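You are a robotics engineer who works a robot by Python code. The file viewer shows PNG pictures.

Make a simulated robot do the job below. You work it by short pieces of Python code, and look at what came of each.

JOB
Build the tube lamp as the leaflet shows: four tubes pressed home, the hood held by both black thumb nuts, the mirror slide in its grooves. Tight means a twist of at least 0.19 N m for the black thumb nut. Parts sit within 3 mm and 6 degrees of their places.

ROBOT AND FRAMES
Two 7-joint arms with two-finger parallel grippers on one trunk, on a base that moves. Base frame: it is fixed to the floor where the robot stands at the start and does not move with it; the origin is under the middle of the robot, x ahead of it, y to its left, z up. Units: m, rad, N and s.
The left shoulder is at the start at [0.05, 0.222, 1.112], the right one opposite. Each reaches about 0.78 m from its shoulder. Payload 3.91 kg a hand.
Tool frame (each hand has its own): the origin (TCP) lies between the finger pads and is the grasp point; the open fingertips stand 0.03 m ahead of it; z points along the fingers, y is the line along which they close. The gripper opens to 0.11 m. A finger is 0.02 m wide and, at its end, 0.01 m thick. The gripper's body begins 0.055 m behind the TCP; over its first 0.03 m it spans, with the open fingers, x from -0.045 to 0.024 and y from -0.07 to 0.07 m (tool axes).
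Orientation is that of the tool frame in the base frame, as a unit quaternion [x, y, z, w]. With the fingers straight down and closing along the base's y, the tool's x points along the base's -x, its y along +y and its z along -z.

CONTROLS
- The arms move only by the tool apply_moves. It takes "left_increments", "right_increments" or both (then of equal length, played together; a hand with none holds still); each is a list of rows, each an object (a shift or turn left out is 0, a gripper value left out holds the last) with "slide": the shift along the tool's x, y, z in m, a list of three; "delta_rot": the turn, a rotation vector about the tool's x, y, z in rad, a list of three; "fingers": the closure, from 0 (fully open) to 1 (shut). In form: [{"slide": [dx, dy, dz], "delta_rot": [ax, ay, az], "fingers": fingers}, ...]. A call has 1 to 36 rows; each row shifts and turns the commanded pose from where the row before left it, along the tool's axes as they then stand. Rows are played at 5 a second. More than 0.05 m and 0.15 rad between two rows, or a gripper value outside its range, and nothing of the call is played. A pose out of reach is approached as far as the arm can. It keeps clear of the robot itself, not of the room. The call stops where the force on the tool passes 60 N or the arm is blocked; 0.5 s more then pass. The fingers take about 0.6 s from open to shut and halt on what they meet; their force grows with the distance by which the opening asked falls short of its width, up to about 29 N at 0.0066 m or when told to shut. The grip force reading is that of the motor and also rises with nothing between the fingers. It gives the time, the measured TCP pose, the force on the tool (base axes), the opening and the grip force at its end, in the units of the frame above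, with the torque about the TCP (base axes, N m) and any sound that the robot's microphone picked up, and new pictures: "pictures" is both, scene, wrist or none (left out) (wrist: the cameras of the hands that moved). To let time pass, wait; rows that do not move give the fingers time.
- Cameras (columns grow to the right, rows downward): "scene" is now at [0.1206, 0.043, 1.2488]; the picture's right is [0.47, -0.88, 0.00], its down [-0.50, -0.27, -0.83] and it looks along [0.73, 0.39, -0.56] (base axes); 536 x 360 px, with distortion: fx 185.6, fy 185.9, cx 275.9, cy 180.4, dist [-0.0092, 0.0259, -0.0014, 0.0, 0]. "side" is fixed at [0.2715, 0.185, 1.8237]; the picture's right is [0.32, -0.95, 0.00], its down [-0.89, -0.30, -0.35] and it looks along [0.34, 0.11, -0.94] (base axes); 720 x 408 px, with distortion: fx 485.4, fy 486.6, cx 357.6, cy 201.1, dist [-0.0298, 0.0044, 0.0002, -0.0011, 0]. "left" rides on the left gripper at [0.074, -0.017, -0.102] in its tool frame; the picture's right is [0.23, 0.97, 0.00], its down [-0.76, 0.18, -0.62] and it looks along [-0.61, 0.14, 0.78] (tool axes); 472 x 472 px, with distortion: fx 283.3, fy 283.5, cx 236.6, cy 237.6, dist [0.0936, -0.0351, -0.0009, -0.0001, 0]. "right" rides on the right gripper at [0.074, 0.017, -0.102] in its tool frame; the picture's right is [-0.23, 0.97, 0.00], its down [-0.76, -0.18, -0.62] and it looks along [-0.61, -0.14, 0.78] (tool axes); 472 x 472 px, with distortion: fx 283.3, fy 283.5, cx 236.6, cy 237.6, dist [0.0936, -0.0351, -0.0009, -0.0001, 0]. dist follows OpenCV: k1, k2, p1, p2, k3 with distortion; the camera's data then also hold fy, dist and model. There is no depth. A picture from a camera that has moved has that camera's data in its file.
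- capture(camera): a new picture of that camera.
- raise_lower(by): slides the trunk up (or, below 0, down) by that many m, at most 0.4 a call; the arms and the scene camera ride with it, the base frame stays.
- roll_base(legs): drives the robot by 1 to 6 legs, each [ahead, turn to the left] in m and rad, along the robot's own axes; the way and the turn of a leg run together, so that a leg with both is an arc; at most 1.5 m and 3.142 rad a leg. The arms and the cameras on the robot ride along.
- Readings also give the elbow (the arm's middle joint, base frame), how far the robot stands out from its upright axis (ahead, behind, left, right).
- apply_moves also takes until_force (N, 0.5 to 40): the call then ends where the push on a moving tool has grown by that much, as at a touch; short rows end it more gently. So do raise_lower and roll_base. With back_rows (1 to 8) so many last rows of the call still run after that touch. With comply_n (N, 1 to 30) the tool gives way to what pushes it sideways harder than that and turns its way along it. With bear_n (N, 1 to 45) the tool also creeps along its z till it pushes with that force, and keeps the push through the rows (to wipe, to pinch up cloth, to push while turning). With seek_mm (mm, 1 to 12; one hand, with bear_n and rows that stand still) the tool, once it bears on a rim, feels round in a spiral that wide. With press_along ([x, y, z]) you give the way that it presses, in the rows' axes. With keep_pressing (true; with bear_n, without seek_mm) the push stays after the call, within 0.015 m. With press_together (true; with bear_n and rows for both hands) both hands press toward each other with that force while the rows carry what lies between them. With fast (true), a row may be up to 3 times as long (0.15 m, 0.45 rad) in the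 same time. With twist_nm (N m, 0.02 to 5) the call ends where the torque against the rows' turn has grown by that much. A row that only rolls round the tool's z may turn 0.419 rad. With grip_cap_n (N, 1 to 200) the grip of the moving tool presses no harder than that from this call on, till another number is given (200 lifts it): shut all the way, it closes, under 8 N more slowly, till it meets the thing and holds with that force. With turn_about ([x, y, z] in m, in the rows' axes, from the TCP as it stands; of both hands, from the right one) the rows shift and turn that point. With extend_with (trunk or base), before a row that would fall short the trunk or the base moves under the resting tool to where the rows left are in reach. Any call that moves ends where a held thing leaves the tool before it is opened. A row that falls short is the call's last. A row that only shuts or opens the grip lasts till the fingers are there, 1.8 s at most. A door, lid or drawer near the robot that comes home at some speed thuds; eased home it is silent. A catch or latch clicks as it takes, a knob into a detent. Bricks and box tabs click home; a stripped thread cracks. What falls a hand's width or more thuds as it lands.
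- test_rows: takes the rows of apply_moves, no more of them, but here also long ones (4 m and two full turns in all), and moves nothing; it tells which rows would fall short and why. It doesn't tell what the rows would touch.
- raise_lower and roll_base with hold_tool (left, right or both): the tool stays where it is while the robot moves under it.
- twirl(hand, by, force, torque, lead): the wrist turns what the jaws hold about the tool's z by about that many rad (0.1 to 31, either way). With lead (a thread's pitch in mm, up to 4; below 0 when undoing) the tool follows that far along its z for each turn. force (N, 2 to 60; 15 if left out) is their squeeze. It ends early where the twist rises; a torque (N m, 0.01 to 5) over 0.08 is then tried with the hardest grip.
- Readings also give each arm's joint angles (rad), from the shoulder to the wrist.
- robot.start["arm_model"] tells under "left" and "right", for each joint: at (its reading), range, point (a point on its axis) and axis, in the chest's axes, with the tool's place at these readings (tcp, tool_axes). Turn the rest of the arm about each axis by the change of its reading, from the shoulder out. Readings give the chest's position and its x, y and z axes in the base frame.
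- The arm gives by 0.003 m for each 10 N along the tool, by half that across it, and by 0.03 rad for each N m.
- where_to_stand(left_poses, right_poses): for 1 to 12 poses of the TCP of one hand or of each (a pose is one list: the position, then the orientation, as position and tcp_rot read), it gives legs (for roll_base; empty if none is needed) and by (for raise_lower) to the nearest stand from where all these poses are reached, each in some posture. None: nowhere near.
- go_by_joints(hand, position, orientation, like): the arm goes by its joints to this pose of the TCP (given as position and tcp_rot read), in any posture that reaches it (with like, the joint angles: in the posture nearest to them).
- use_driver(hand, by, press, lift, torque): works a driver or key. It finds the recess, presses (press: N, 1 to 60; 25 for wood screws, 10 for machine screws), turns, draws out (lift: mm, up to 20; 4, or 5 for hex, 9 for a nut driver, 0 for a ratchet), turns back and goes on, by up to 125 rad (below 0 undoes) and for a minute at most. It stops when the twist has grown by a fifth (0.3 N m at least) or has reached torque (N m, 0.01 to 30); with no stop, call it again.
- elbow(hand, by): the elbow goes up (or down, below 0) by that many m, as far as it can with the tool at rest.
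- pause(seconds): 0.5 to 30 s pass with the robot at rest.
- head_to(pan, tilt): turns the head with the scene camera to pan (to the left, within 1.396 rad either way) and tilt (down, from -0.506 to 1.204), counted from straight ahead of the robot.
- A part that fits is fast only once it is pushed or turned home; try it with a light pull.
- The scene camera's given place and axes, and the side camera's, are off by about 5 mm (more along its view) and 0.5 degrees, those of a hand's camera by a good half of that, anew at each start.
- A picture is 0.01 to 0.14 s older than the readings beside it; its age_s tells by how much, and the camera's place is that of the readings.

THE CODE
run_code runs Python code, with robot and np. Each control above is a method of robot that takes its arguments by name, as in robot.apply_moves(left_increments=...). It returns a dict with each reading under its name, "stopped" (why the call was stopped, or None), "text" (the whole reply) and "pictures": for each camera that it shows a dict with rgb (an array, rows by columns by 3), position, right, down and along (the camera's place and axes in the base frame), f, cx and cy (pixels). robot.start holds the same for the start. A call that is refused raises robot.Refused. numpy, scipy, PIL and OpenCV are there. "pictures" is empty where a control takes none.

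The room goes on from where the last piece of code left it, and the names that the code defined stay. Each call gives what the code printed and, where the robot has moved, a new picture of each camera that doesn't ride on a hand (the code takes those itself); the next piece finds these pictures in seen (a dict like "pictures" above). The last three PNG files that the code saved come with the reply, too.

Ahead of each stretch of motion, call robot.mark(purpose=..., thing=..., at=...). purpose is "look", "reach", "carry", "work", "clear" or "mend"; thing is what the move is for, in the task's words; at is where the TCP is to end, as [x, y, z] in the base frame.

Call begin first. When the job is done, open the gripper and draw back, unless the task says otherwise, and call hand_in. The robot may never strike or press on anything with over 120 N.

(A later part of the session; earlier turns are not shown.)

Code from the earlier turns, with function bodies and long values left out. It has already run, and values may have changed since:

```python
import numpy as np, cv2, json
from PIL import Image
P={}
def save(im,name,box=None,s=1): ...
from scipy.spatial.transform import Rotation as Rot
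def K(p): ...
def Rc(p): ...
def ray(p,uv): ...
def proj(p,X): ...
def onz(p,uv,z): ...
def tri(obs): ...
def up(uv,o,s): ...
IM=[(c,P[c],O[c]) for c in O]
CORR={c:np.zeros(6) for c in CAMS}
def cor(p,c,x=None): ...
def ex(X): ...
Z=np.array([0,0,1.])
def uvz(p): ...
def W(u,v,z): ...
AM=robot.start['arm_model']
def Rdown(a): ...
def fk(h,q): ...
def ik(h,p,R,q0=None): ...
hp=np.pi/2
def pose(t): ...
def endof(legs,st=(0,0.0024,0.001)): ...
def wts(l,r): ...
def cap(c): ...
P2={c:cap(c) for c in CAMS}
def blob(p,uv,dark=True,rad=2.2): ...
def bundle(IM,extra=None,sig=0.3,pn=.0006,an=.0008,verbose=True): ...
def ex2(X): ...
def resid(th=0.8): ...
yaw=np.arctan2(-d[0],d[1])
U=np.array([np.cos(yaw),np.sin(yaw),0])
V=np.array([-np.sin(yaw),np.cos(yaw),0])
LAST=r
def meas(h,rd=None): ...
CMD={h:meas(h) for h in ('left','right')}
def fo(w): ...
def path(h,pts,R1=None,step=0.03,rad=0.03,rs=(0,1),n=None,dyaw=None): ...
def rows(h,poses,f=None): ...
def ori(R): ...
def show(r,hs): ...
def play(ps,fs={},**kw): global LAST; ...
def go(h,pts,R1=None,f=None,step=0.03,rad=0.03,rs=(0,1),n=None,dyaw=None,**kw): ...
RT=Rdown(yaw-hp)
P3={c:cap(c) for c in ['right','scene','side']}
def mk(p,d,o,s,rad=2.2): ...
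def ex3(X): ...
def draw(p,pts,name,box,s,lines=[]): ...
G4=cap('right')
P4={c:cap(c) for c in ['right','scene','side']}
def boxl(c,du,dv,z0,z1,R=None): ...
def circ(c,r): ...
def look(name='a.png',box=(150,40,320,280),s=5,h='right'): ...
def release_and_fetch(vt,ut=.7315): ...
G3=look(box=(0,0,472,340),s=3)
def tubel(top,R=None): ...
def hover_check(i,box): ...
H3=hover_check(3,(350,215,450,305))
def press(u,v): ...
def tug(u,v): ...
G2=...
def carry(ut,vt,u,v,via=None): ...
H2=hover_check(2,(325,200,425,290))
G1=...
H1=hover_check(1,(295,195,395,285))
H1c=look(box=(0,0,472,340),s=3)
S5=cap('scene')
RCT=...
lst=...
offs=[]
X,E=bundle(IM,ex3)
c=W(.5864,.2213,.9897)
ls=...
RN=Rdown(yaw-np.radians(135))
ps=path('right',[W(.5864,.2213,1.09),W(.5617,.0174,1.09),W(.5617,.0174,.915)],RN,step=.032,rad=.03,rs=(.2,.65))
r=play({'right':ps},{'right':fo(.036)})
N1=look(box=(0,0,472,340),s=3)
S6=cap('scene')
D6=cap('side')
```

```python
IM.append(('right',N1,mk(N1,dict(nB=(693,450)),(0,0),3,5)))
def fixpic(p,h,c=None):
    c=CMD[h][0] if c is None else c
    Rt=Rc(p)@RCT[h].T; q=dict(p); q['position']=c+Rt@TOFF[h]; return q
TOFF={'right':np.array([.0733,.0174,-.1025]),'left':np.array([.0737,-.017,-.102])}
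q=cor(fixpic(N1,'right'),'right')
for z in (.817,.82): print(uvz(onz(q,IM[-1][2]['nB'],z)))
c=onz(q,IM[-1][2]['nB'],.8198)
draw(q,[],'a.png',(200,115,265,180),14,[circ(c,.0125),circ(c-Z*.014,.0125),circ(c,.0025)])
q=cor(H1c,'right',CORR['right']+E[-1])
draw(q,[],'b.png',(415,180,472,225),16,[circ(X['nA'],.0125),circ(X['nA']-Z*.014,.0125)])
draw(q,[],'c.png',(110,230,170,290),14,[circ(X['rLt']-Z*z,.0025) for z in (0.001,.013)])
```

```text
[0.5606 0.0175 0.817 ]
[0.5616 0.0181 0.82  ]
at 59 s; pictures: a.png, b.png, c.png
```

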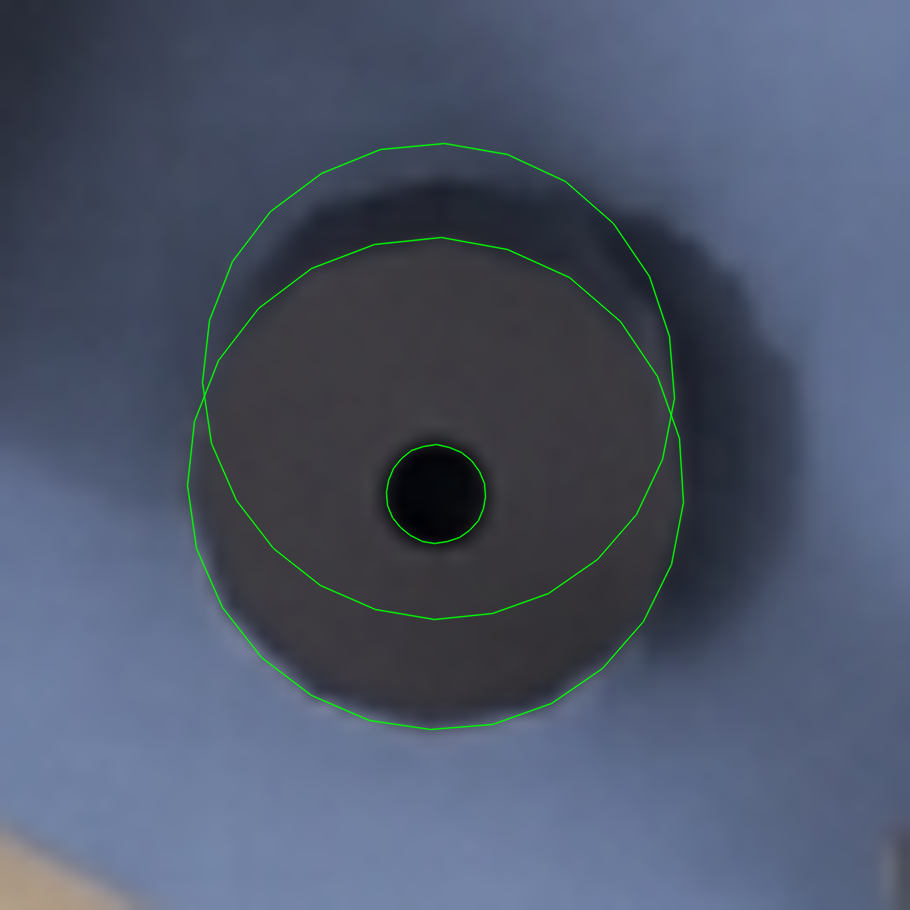

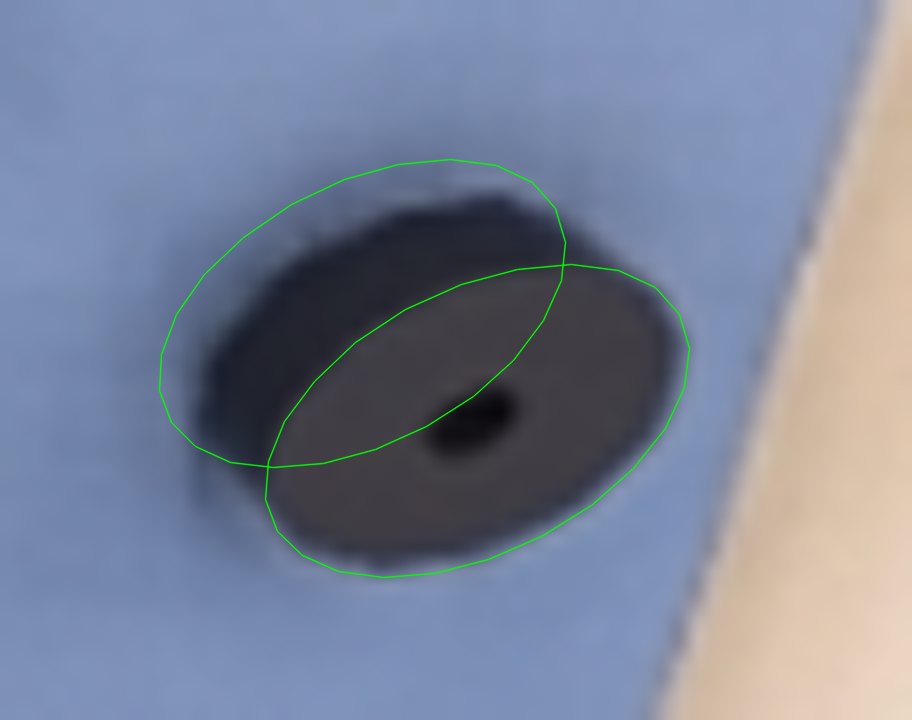

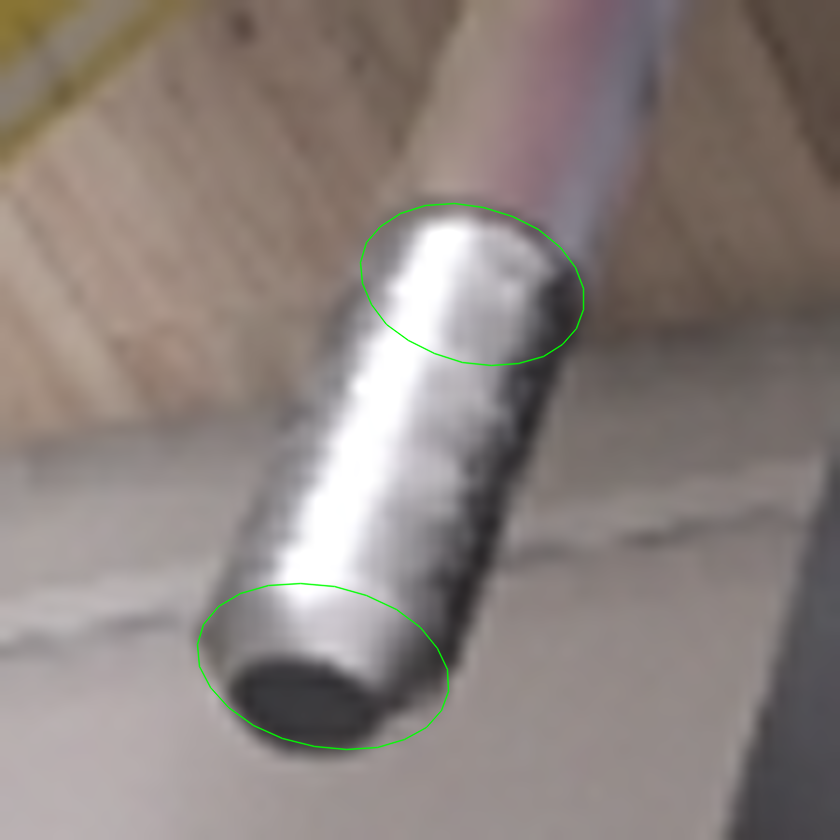

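```python
ZN=.8405
ps=path('right',[W(.5617,.018,ZN)],step=.018)
r=play({'right':ps+[ps[-1]]},{'right':[fo(.036)]*len(ps)+[1.]})
N2=look(box=(0,0,472,340),s=3)
# left arm postures for the hood
chest=np.array(LAST['chest position']); Rb=np.array(LAST['chest axes']).T
def ikw(h,p,R,q0,lift=0): return ik(h,Rb.T@(p-chest-Z*lift),Rb.T@R.as_matrix(),q0)
def elb(h,q):
    m=AM[h]; R=np.eye(3); t=np.zeros(3)
    for i in range(3):
        a=np.array(m['axis'][i]); p=np.array(m['point'][i]); Ri=Rot.from_rotvec(a*(q[i]-m['at'][i])).as_matrix(); t=t+R@(p-Ri@p); R=R@Ri
    return uvz(chest+Rb@(R@np.array(m['point'][3])+t))
for seed in ([1.9,.5,-1.8,1.4,1.3,-1.6,.6],[1.9,.5,-1.8,1.4,-1.3,1.6,-2.5],[1.9,.5,1.8,1.4,1.3,-1.6,.6]):
    q=seed
    for t in [(.652,.275,1.06,0),(.652,.275,.965,0),(.652,.275,1.21,0),(.635,.157,1.21,hp),(.635,.157,1.015,hp)]:
        q,e=ikw('left',W(*t[:3]),Rdown(yaw+t[3]),q); print(np.round(t,2),q.round(2),round(e,3),elb('left',q).round(2))
```

```text
right uvz [0.5618 0.0182 0.8413] cmd [0.5617 0.018  0.8405] ori [-134.89   -0.14   -0.08] [-135.    0.   -0.] 
  F [-0.1  0.  -0.5] M [0.01 0.05 0.02] w 0.0239 g 28.8 elb [ 0.523 -0.244  1.147] q [1.775, 0.768, -2.101, 2.164, -1.669, 1.169, 0.714]
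stopped: None {"right joints allow a turn about the tool's z of": [2.269, -3.665]} t 61.5
[0.65 0.28 1.06 0.  ] [ 1.9   0.42 -1.57  1.47  1.86 -1.73  0.96] 0.0 [0.47 0.5  1.2 ]
[0.65 0.28 0.96 0.  ] [ 1.75  0.45 -1.66  1.58  1.73 -1.56  1.  ] 0.0 [0.48 0.51 1.16]
[0.65 0.28 1.21 0.  ] [ 2.2   0.25 -1.62  1.05  2.07 -1.96  0.77] 0.0 [0.45 0.44 1.28]
[0.64 0.16 1.21 1.57] [ 2.34 -0.06 -1.82  0.9   2.35 -1.83  2.41] 0.0 [0.44 0.35 1.31]
[0.64 0.16 1.01 1.57] [ 2.11  0.06 -1.97  1.42  2.18 -1.35  2.62] 0.0 [0.48 0.39 1.26]
[0.65 0.28 1.06 0.  ] [ 2.    0.41 -1.73  1.47 -1.18  1.63 -2.22] 0.0 [0.46 0.49 1.22]
[0.65 0.28 0.96 0.  ] [ 1.86  0.43 -1.81  1.58 -1.31  1.45 -2.17] 0.0 [0.47 0.5  1.18]
[0.65 0.28 1.21 0.  ] [ 2.2   0.25 -1.62  1.05 -1.07  1.96 -2.38] 0.0 [0.45 0.44 1.28]
[0.64 0.16 1.21 1.57] [ 2.34 -0.06 -1.82  0.9  -0.79  1.83 -0.73] 0.0 [0.44 0.35 1.31]
[0.64 0.16 1.01 1.57] [ 2.11  0.06 -1.97  1.42 -0.96  1.35 -0.52] 0.0 [0.48 0.39 1.26]
[0.65 0.28 1.06 0.  ] [ 1.69 -0.35  2.52  0.08  2.81 -1.96 -0.06] 2.604 [0.51 0.31 1.13]
[0.65 0.28 0.96 0.  ] [ 1.5  -0.35  2.52  0.08  2.81 -1.96  0.05] 2.579 [0.51 0.31 1.07]
[0.65 0.28 1.21 0.  ] [ 2.01 -0.35  2.52  0.08  2.81 -1.96 -0.23] 2.551 [0.49 0.3  1.22]
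[0.64 0.16 1.21 1.57] [ 2.03 -0.35  2.52  0.08  2.81 -1.96  1.33] 3.34 [0.49 0.3  1.22]
[0.64 0.16 1.01 1.57] [ 1.58 -0.35  2.52  0.08  2.81 -1.96  1.57] 3.378 [0.51 0.31 1.1 ]
at 62 s; pictures: scene, side, a.png
```

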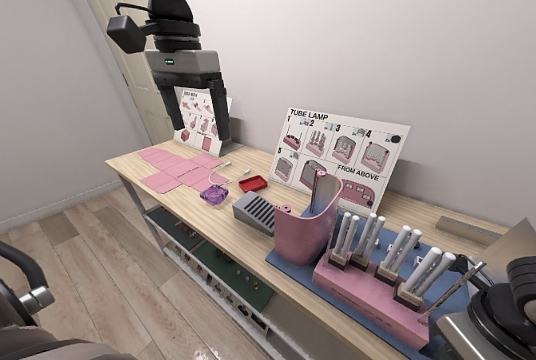

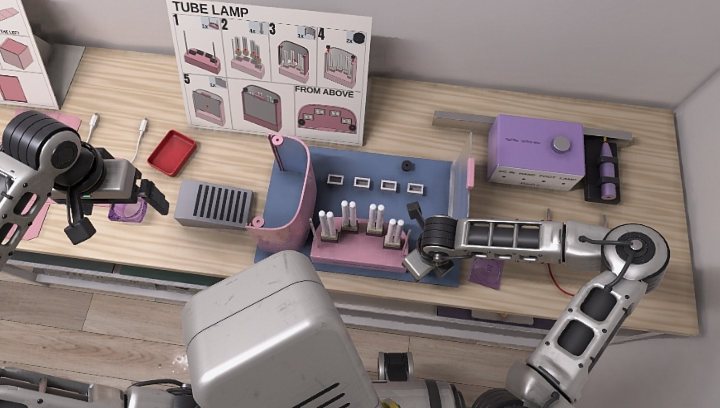

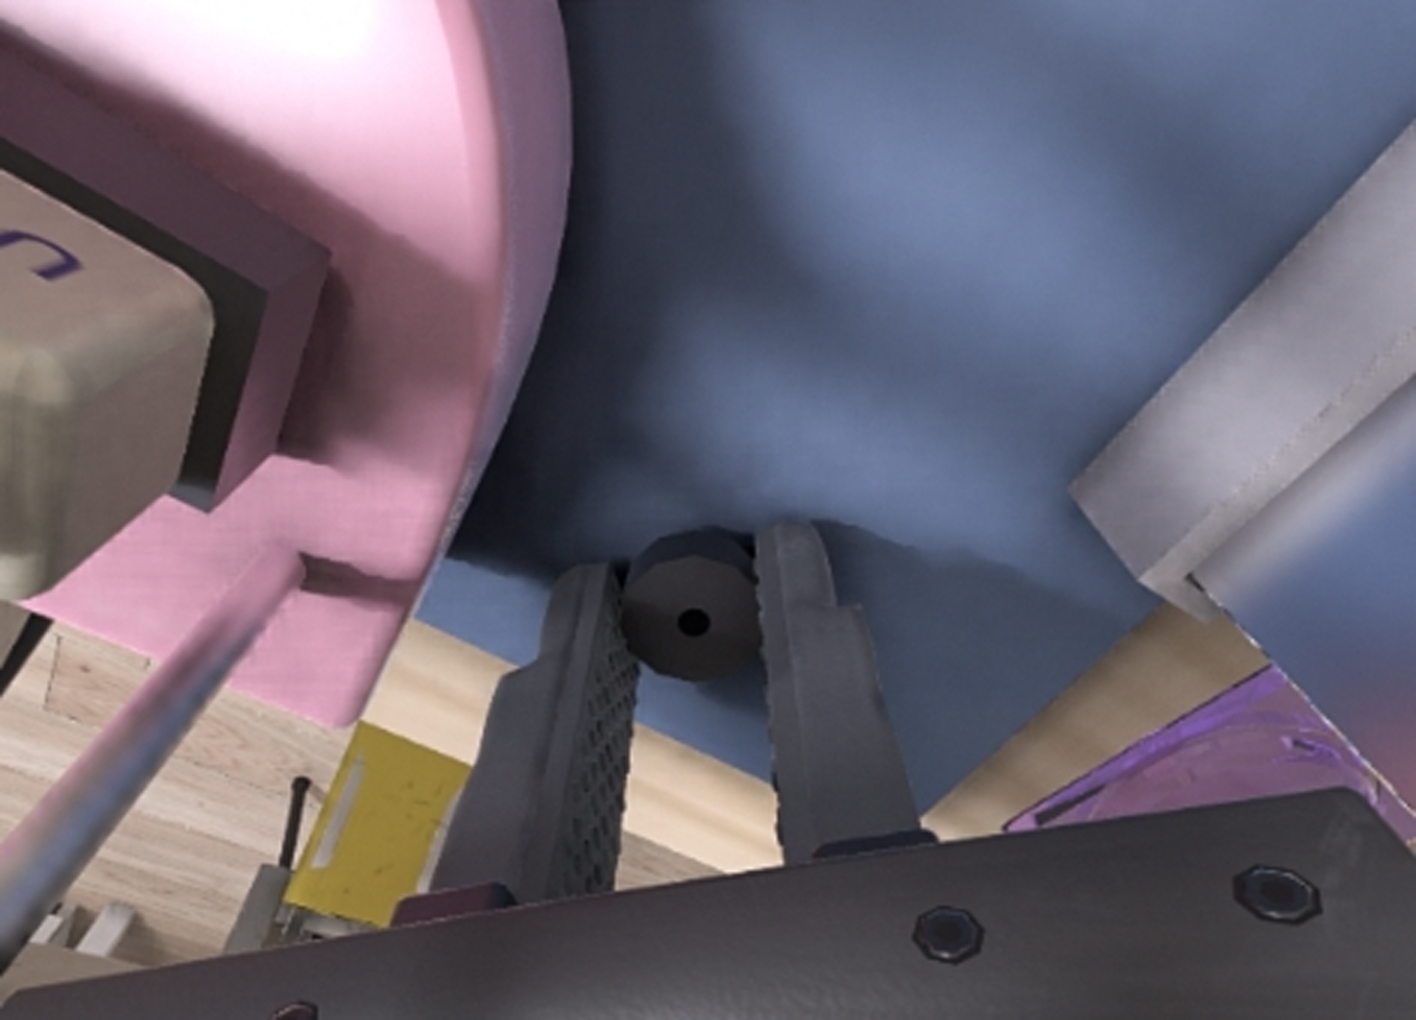

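```python
def vcam(h,p,R):
    Rm=R.as_matrix(); q=dict(P[h]); q['position']=p+Rm@TOFF[h]; q['right'],q['down'],q['along']=(Rm@RCT[h]).T; return cor(q,h)
PW=W(.53,-.05,1.11); RW=Rdown(yaw-np.radians(195))
print(proj(vcam('right',PW,RW),[X['rRt'],X['rLt']]))
robot.mark(purpose='carry',thing='black thumb nut',at=list(PW))
ps=path('right',[W(.5617,.018,1.04),PW],RW,step=.03,rad=.03,rs=(.58,1),n=24)
ps=ps[1:14:2]+ps[14:]
print(np.round([np.linalg.norm(x['slide']) for x in rows('right',ps)],3),np.round([np.linalg.norm(x['delta_rot']) for x in rows('right',ps)],2))
r=play({'right':ps})
N3=look(box=(0,0,472,340),s=3)
```

```text
[[ 55.9361 195.6006]
 [-91.8632 277.7512]]
[0.006 0.019 0.03  0.031 0.031 0.031 0.031 0.016 0.016 0.016 0.016 0.016 0.015 0.011 0.008 0.005 0.002] [0.   0.   0.   0.   0.   0.   0.06 0.13 0.13 0.13 0.13 0.13 0.12 0.09 0.07 0.04 0.01]
right uvz [ 0.5311 -0.051   1.1105] cmd [ 0.53 -0.05  1.11] ori [165.13   0.16  -0.2 ] [165.   0.  -0.] 
  F [-0.1  0.  -0.3] M [ 0.01 -0.03  0.02] w 0.0239 g 28.9 elb [ 0.42  -0.31   1.239] q [2.47, 1.028, -1.871, 2.131, -0.935, 1.747, 1.475]
stopped: None {"right joints allow a turn about the tool's z of": [1.745, -4.538]} t 65.2
at 65 s; pictures: scene, side, a.png
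```

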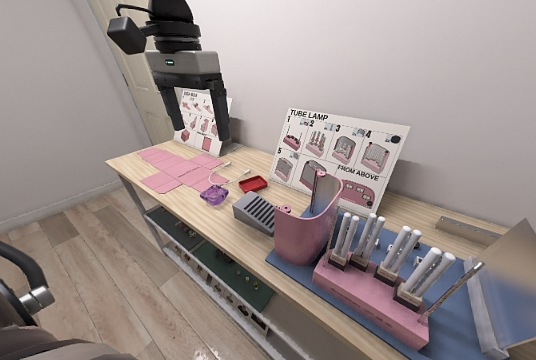

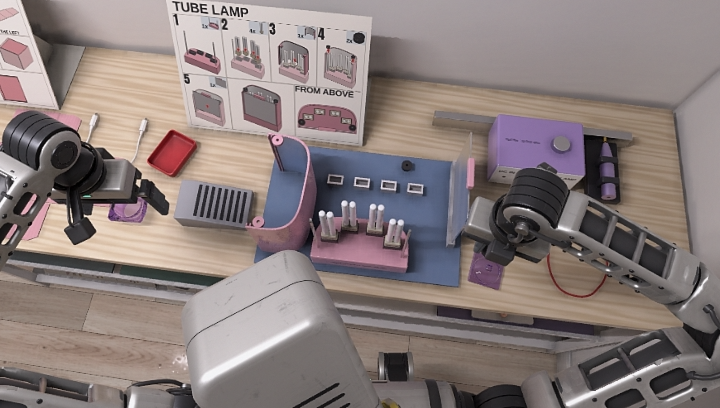

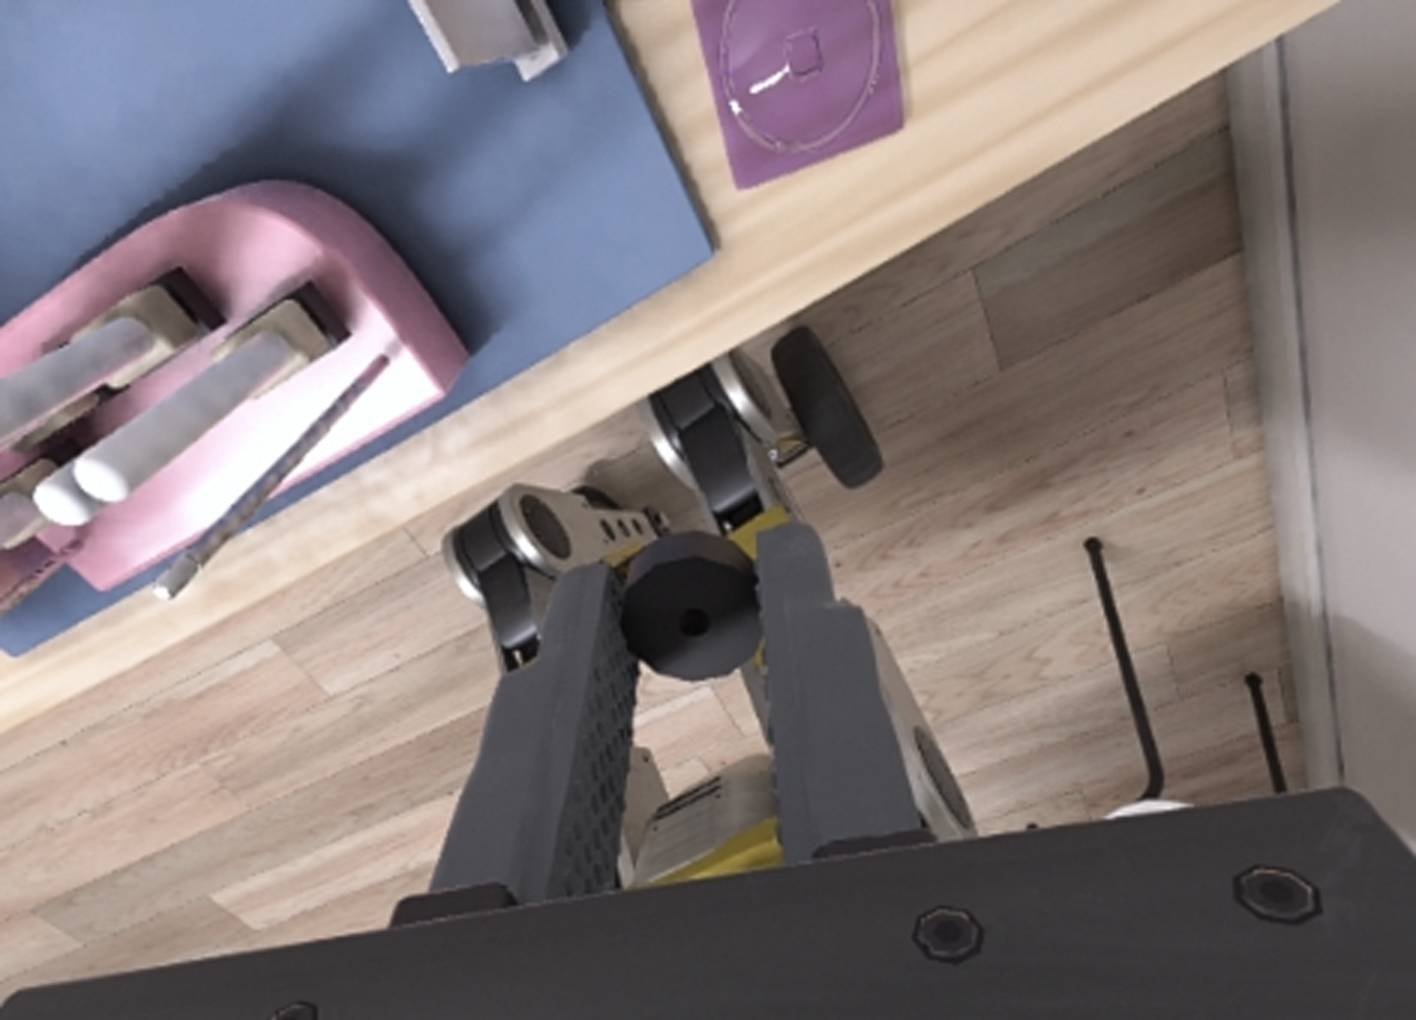

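```python
def ortho(p,z,u0,u1,v0,v1,res=.0002,grid=.01):
    us=np.arange(u1,u0,-res); vs=np.arange(v1,v0,-res); uu,vv=np.meshgrid(us,vs,indexing='ij')
    Xs=uu[...,None]*U+vv[...,None]*V+Z*z; uv=proj(p,Xs.reshape(-1,3)).reshape(len(us),len(vs),2).astype(np.float32)
    Y=(Xs-p['position'])@Rc(p); uv[np.hypot(Y[...,0],Y[...,1])>1.8*Y[...,2]]=-10
    im=cv2.remap(np.asarray(p['rgb']),uv[...,0],uv[...,1],cv2.INTER_CUBIC); ov=im.copy()
    for u in np.arange(np.ceil(u0/grid)*grid,u1,grid):
        y=int(round((u1-u)/res)); cv2.line(ov,(0,y),(len(vs),y),(255,255,0),1); cv2.putText(im,'%.3f'%u,(0,y-2),0,.4,(255,0,0))
    for v in np.arange(np.ceil(v0/grid)*grid,v1,grid):
        x=int(round((v1-v)/res)); cv2.line(ov,(x,0),(x,len(us)),(255,255,0),1); cv2.putText(im,'%.3f'%v,(x+1,12),0,.4,(255,0,0))
    return cv2.addWeighted(im,.7,ov,.3,0)
a=ortho(cor(fixpic(H1,'right',W(.5862,.2211,1.014)),'right'),.9731,.54,.77,.26,.31)
b=ortho(cor(IM[5][1],'right',CORR['right']+E[5]),.9731,.54,.77,.26,.38)
c=ortho(cor(cap('side'),'side'),.9731,.54,.77,.26,.38)
Image.fromarray(np.hstack([c,b,a])).save('a.png')
RH=Rdown(yaw-np.radians(1.34))
print(robot.test_rows(left_increments=rows('left',path('left',[W(.651,.276,1.06)],RH)))['text'])
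```

```text
left hand would fall short: row 10, 11, 12, 13 (row 10: joint 1, 2 at its end (1 is at the shoulder); short by 0.009 m and 0.0 rad; another posture of the arm reaches the last pose; with extend_with the robot looks for a place from which the rows are in reach)
at 65 s; pictures: scene, side, a.png
```

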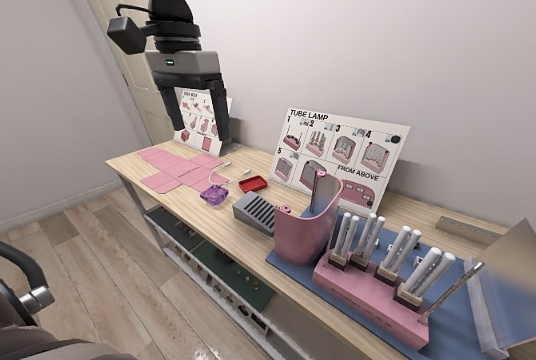

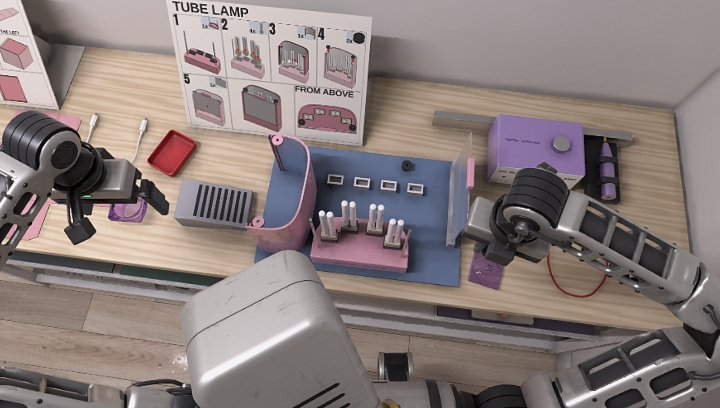

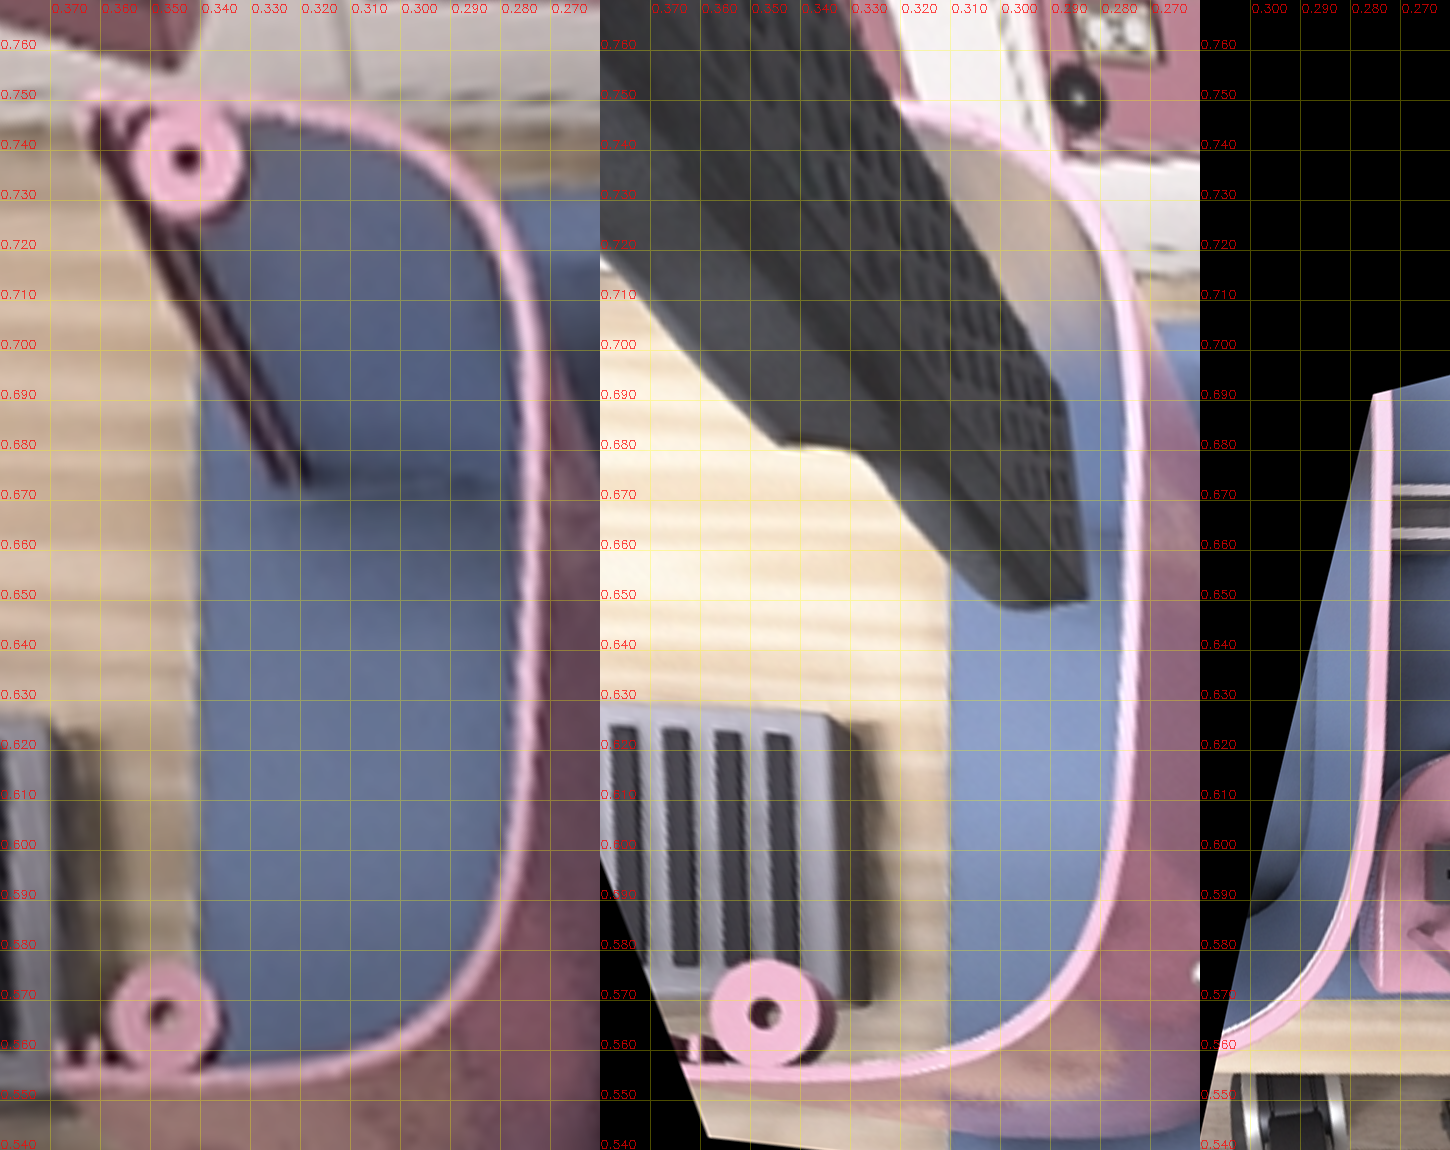

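```python
q0=np.array(LAST['left_joint angles'])
PL=W(.64,.32,1.13)
q1,e=ikw('left',PL,RH,[2.0,.45,-1.65,1.4,2.0,-1.75,.9]); print(q1,e)
for t in np.linspace(0,1,11):
    q=q0+(q1-q0)*t; p,R=fk('left',q); print(round(t,1),uvz(chest+Rb@p).round(3),uvz(Rb@R[:,2]).round(2),elb('left',q).round(2))
print(tri([(cor(P['side'],'side'),(371,17)),(cor(P2['scene'],'scene'),up((870,236),(236,80),5))]), uvz(tri([(cor(P['side'],'side'),(371,17)),(cor(P2['scene'],'scene'),up((870,236),(236,80),5))])[0]))
```

```text
[ 2.0789  0.497  -1.6233  1.4213  1.991  -1.821   0.8183] 5.783343829361662e-06
0.0 [0.518 0.518 1.143] [-0.  0. -1.] [0.25 0.6  1.28]
0.1 [0.496 0.571 1.138] [ 0.08 -0.13 -0.99] [0.2  0.63 1.25]
0.2 [0.484 0.601 1.115] [ 0.15 -0.27 -0.95] [0.18 0.64 1.2 ]
0.3 [0.49  0.607 1.084] [ 0.18 -0.42 -0.89] [0.19 0.66 1.15]
0.4 [0.512 0.59  1.057] [ 0.17 -0.54 -0.83] [0.21 0.66 1.1 ]
0.5 [0.545 0.552 1.043] [ 0.12 -0.62 -0.78] [0.26 0.66 1.08]
0.6 [0.58  0.502 1.044] [ 0.04 -0.64 -0.77] [0.31 0.64 1.07]
0.7 [0.607 0.445 1.057] [-0.05 -0.58 -0.81] [0.36 0.62 1.09]
0.8 [0.625 0.391 1.078] [-0.09 -0.45 -0.89] [0.41 0.59 1.13]
0.9 [0.635 0.348 1.102] [-0.08 -0.25 -0.96] [0.43 0.56 1.18]
1.0 [0.64 0.32 1.13] [ 0. -0. -1.] [0.44 0.51 1.24]
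(array([0.9287, 0.3707, 1.0628]), [array([0.2, 0. ]), array([-0.2, -0. ])]) [0.9827 0.1851 1.0628]
at 65 s; pictures: none, as the robot has not moved
```

```python
robot.mark(purpose='reach',thing='hood',at=list(W(.651,.2738,.968)))
try:
    r=robot.go_by_joints(hand='left',position=[float(x) for x in PL],orientation=[float(x) for x in RH.as_quat()],like=[float(x) for x in q1]); LAST=r
    CMD['left']=(PL,RH); show(r,['left','right']); print(r['chest position'])
    L1=look(box=(0,0,472,340),s=3,h='left')
except robot.Refused as e: print('refused',e)
```

```text
left uvz [0.6409 0.3203 1.1293] cmd [0.64 0.32 1.13] ori [-1.22  0.24 -0.09] [-1.34  0.   -0.  ] 
  F [ 0.3 -0.2 -0.1] M [-0.02  0.02  0.03] w 0.11 g 0.0 elb [0.446 0.515 1.229] q [2.037, 0.492, -1.56, 1.412, 1.955, -1.859, 0.831]
right uvz [ 0.5312 -0.0506  1.1102] cmd [ 0.53 -0.05  1.11] ori [165.12   0.05  -0.22] [165.   0.  -0.] 
  F [ 0.1  0.4 -0.5] M [-0.01 -0.01  0.  ] w 0.0239 g 29.0 elb [ 0.42  -0.31   1.239] q [2.477, 1.025, -1.878, 2.129, -0.932, 1.745, 1.471]
stopped: None {} t 70.0
[0.1691, 0.171, 1.1087]
at 70 s; pictures: scene, side, a.png
```

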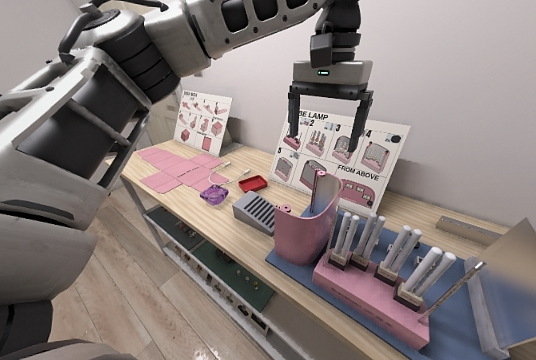

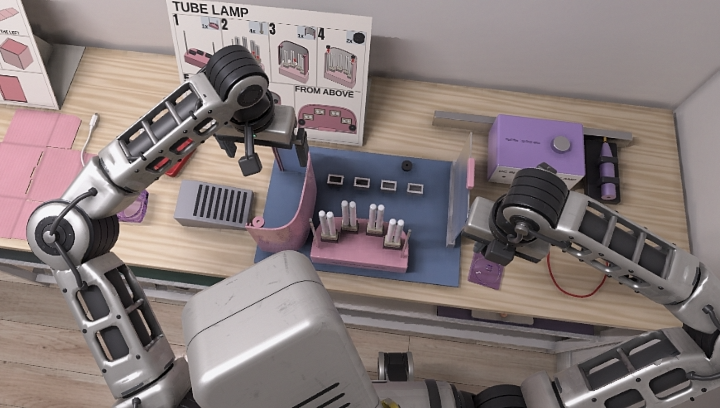

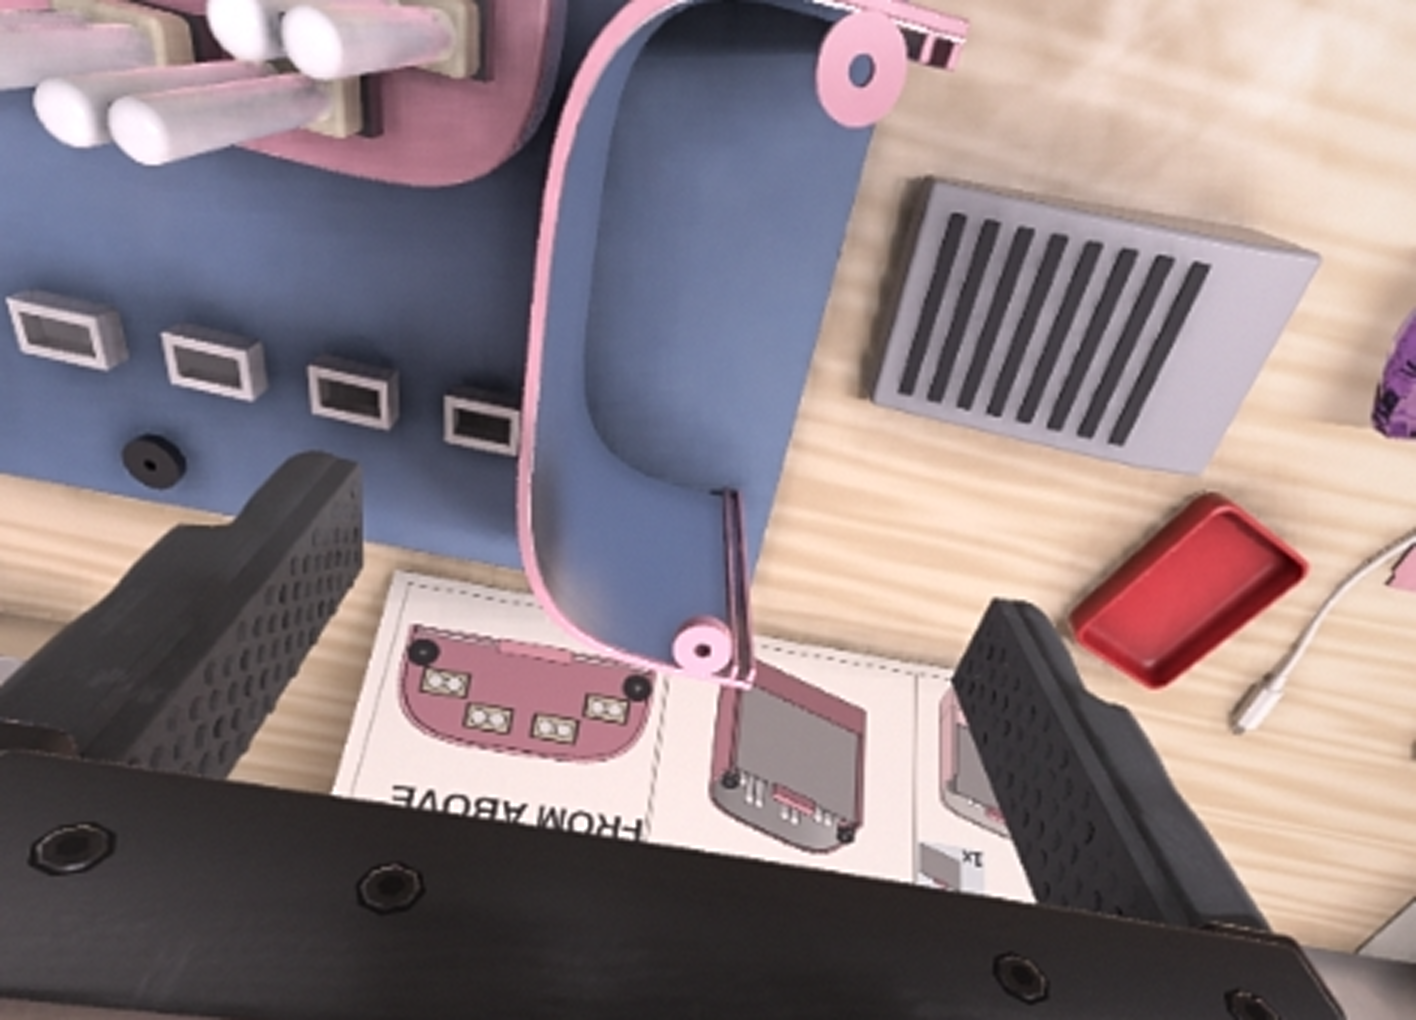

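```python
L1f=fixpic(L1,'left')
IM.append(('left',L1,mk(L1,dict(eN=(861,69),eF=(702,650),nA=(150,464)),(0,0),3,3)))
IM.append(('right',N3,mk(N3,dict(rRt=(162,591),mR=(713,254)),(0,0),3,3)))
X,E=bundle(IM,ex3,verbose=False); resid(); print(CORR,E[-3:])
for k in ['rRt','rLt','nA','nB','eN','eF']: print(k,uvz(X[k]))
d=uvz(X['eF']-X['eN']); ha=np.arctan2(d[1],d[0]); print(np.degrees(ha),np.linalg.norm(d))
RH=Rdown(yaw+ha); ec=(X['eF']+X['eN'])/2
GH=ec-RH.apply([0,1,0])*.0711; GH[2]=.977; print(uvz(GH))
ps=path('left',[GH+Z*.07,GH],RH,step=.024)
n=len(ps); f=[fo(.11+(.024-.11)*min(1,(i+1)/(.45*n))) for i in range(n)]
r=play({'left':ps},{'left':f})
L2=look(box=(0,0,472,340),s=3,h='left')
q=cor(fixpic(L2,'left'),'left')
Image.fromarray(ortho(q,.9731,.60,.70,.25,.30,res=.0001)).save('b.png')
```

```text
0 side bL [-0.9 -0.2]
2 left rLt [-0.3  1. ]
5 right mR [-0.8  0.1]
5 right bL [-0.2 -1. ]
6 scene rRb [-1.2  0.2]
6 scene rLb [-0.5  0.6]
8 scene rLb [-0.3  0.9]
{'side': array([ 0.0007, -0.0033,  0.0019,  0.0033,  0.0018,  0.0056]), 'scene': array([ 0.0009,  0.0016,  0.0045, -0.0007, -0.0033,  0.0068]), 'left': array([ 0.0028,  0.0013, -0.0049,  0.001 ,  0.0036,  0.0033]), 'right': array([ 0.0027, -0.0027, -0.    , -0.0009,  0.002 , -0.0009])} [[-0.001   0.0008  0.0002 -0.0003 -0.0003 -0.0001]
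 [ 0.      0.0002  0.0001 -0.0001  0.     -0.0001]
 [ 0.0004 -0.      0.0002  0.0001  0.0002 -0.    ]]
rRt [0.5642 0.0717 1.0322]
rLt [0.5641 0.2436 1.0327]
nA [0.7891 0.076  0.8197]
nB [0.5622 0.0176 0.8197]
eN [0.5671 0.3467 0.973 ]
eF [0.7385 0.3426 0.973 ]
-1.3787138161428039 0.17143746443969443
[0.6511 0.2736 0.977 ]
left uvz [0.6512 0.2733 0.9766] cmd [0.6511 0.2736 0.977 ] ori [-1.34 -0.02  0.23] [-1.38  0.   -0.  ] 
  F [-0.4 -0.1  0. ] M [ 0.01 -0.01 -0.01] w 0.0249 g 0.0 elb [0.475 0.505 1.174] q [1.792, 0.442, -1.688, 1.574, 1.768, -1.552, 0.972]
stopped: None {"left joints allow a turn about the tool's z of": [3.84, -2.094]} t 72.1
at 72 s; pictures: scene, side, a.png, b.png
```

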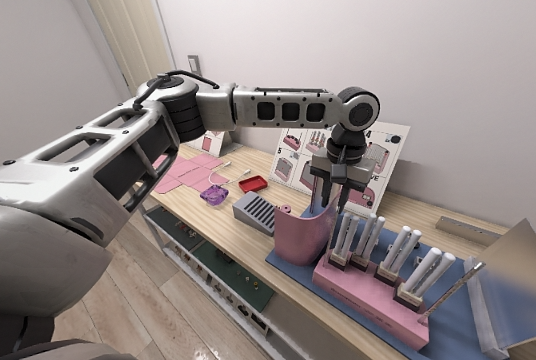

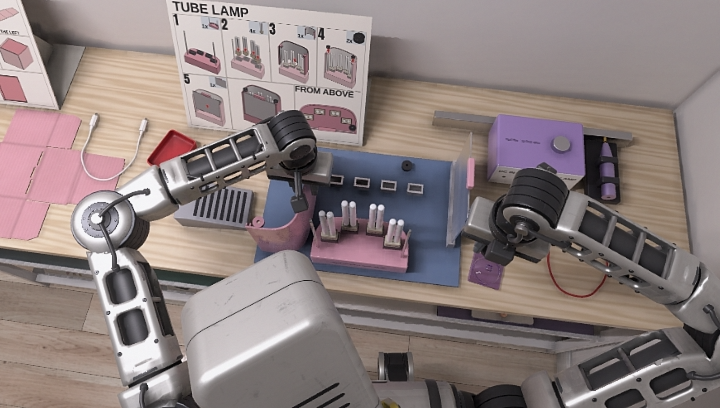

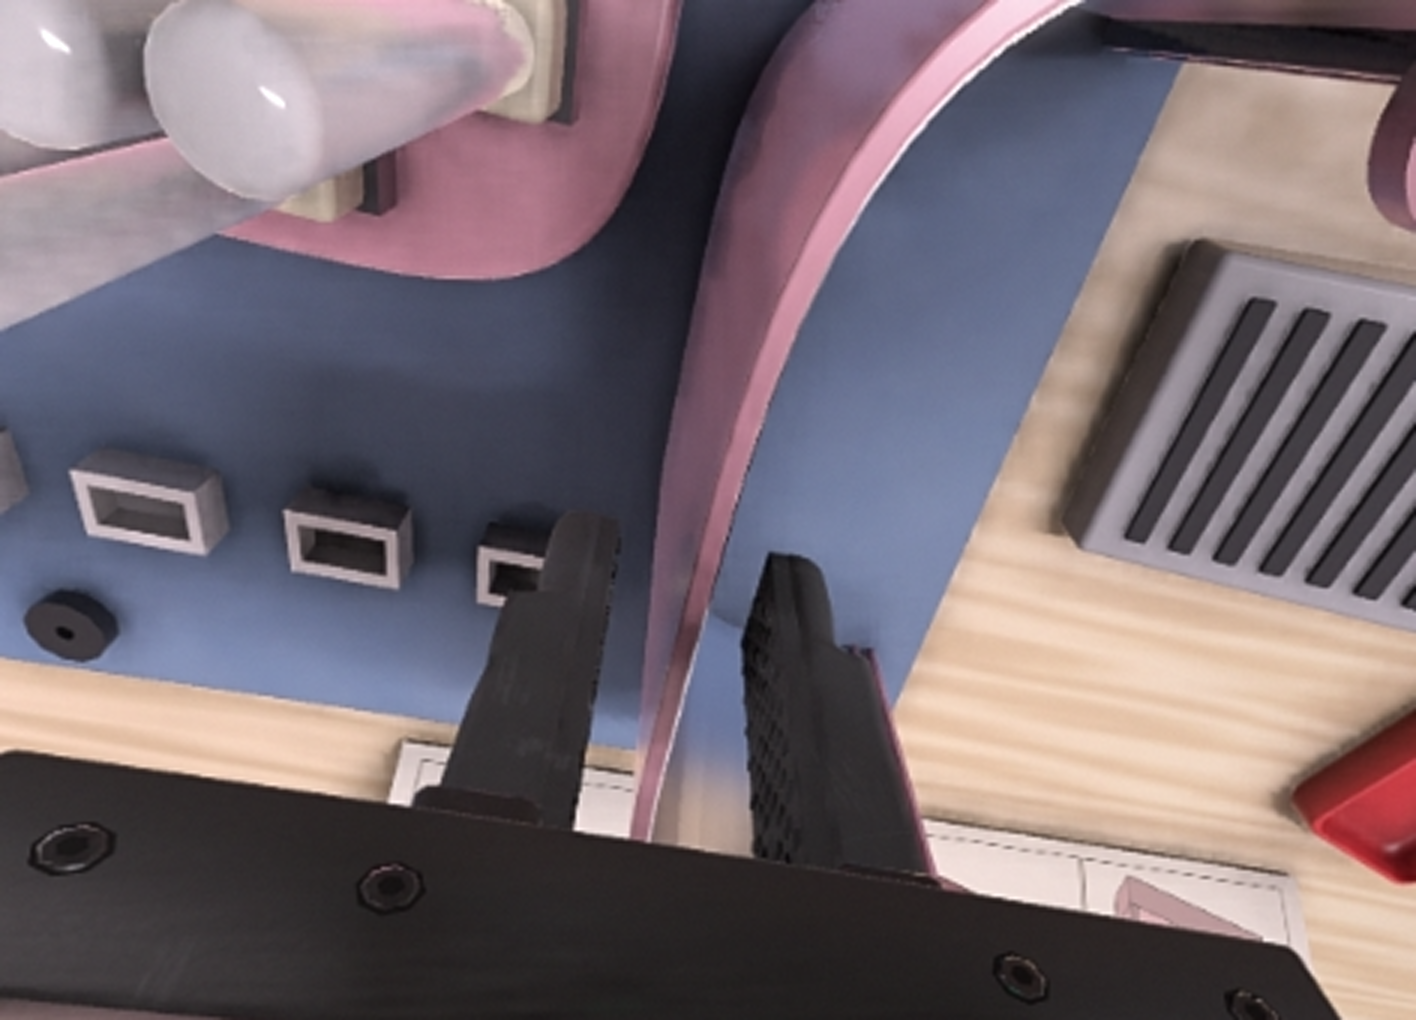

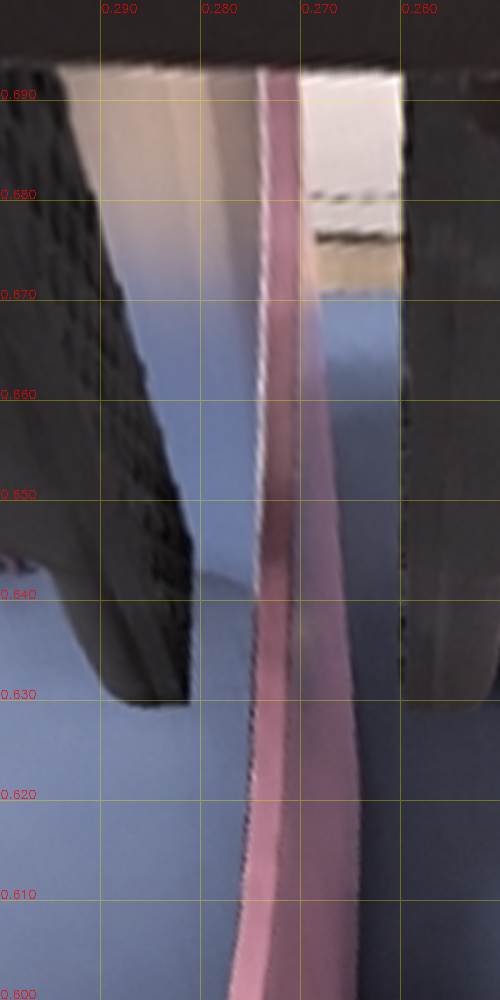

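```python
GH2=GH-V*.0005
r=play({'left':[(GH2,RH),(GH2,RH)]},{'left':[fo(.012),1.]})
L3=cap('left')
RL=Rdown(yaw+hp); HP=W(.6355,.1577,1.217)
robot.mark(purpose='carry',thing='hood',at=list(W(.6355,.1577,1.027)))
ps=[(GH2+Z*d,RH) for d in (.002,.007,.018,.04,.07,.105,.14,.175,.205,.228,.238)]
c=CMD['left']; CMD['left']=ps[-1]
ps+=path('left',[HP],RL); CMD['left']=c
t=robot.test_rows(left_increments=rows('left',ps))['text']; print(t)
if t.startswith('every') and 0.001<r['left_width']<.006:
    r=play({'left':ps})
L4=look(box=(0,0,472,340),s=3,h='left'); save(L3,'b.png',(0,0,472,340),3)
```

```text
left uvz [0.6509 0.2733 0.9772] cmd [0.6511 0.2731 0.977 ] ori [-1.34 -0.04  0.34] [-1.38  0.   -0.  ] 
  F [ 1.1  0.4 -0.2] M [0. 0. 0.] w 0.0038 g 28.9 elb [0.477 0.504 1.171] q [1.792, 0.438, -1.686, 1.574, 1.766, -1.553, 0.974]
stopped: None {"left joints allow a turn about the tool's z of": [3.84, -2.094]} t 73.0
every row is in reach
left uvz [0.6357 0.1568 1.2168] cmd [0.6355 0.1577 1.217 ] ori [89.78 -0.32 -0.03] [90.  0. -0.] 
  F [ 0.3  1.  -1.9] M [ 0.02 -0.1  -0.01] w 0.0038 g 28.7 elb [0.434 0.345 1.318] q [2.37, -0.077, -1.874, 0.867, 2.4, -1.833, 2.377]
stopped: None {"left joints allow a turn about the tool's z of": [5.411, -0.698]} t 78.5
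at 79 s; pictures: scene, side, a.png, b.png
```

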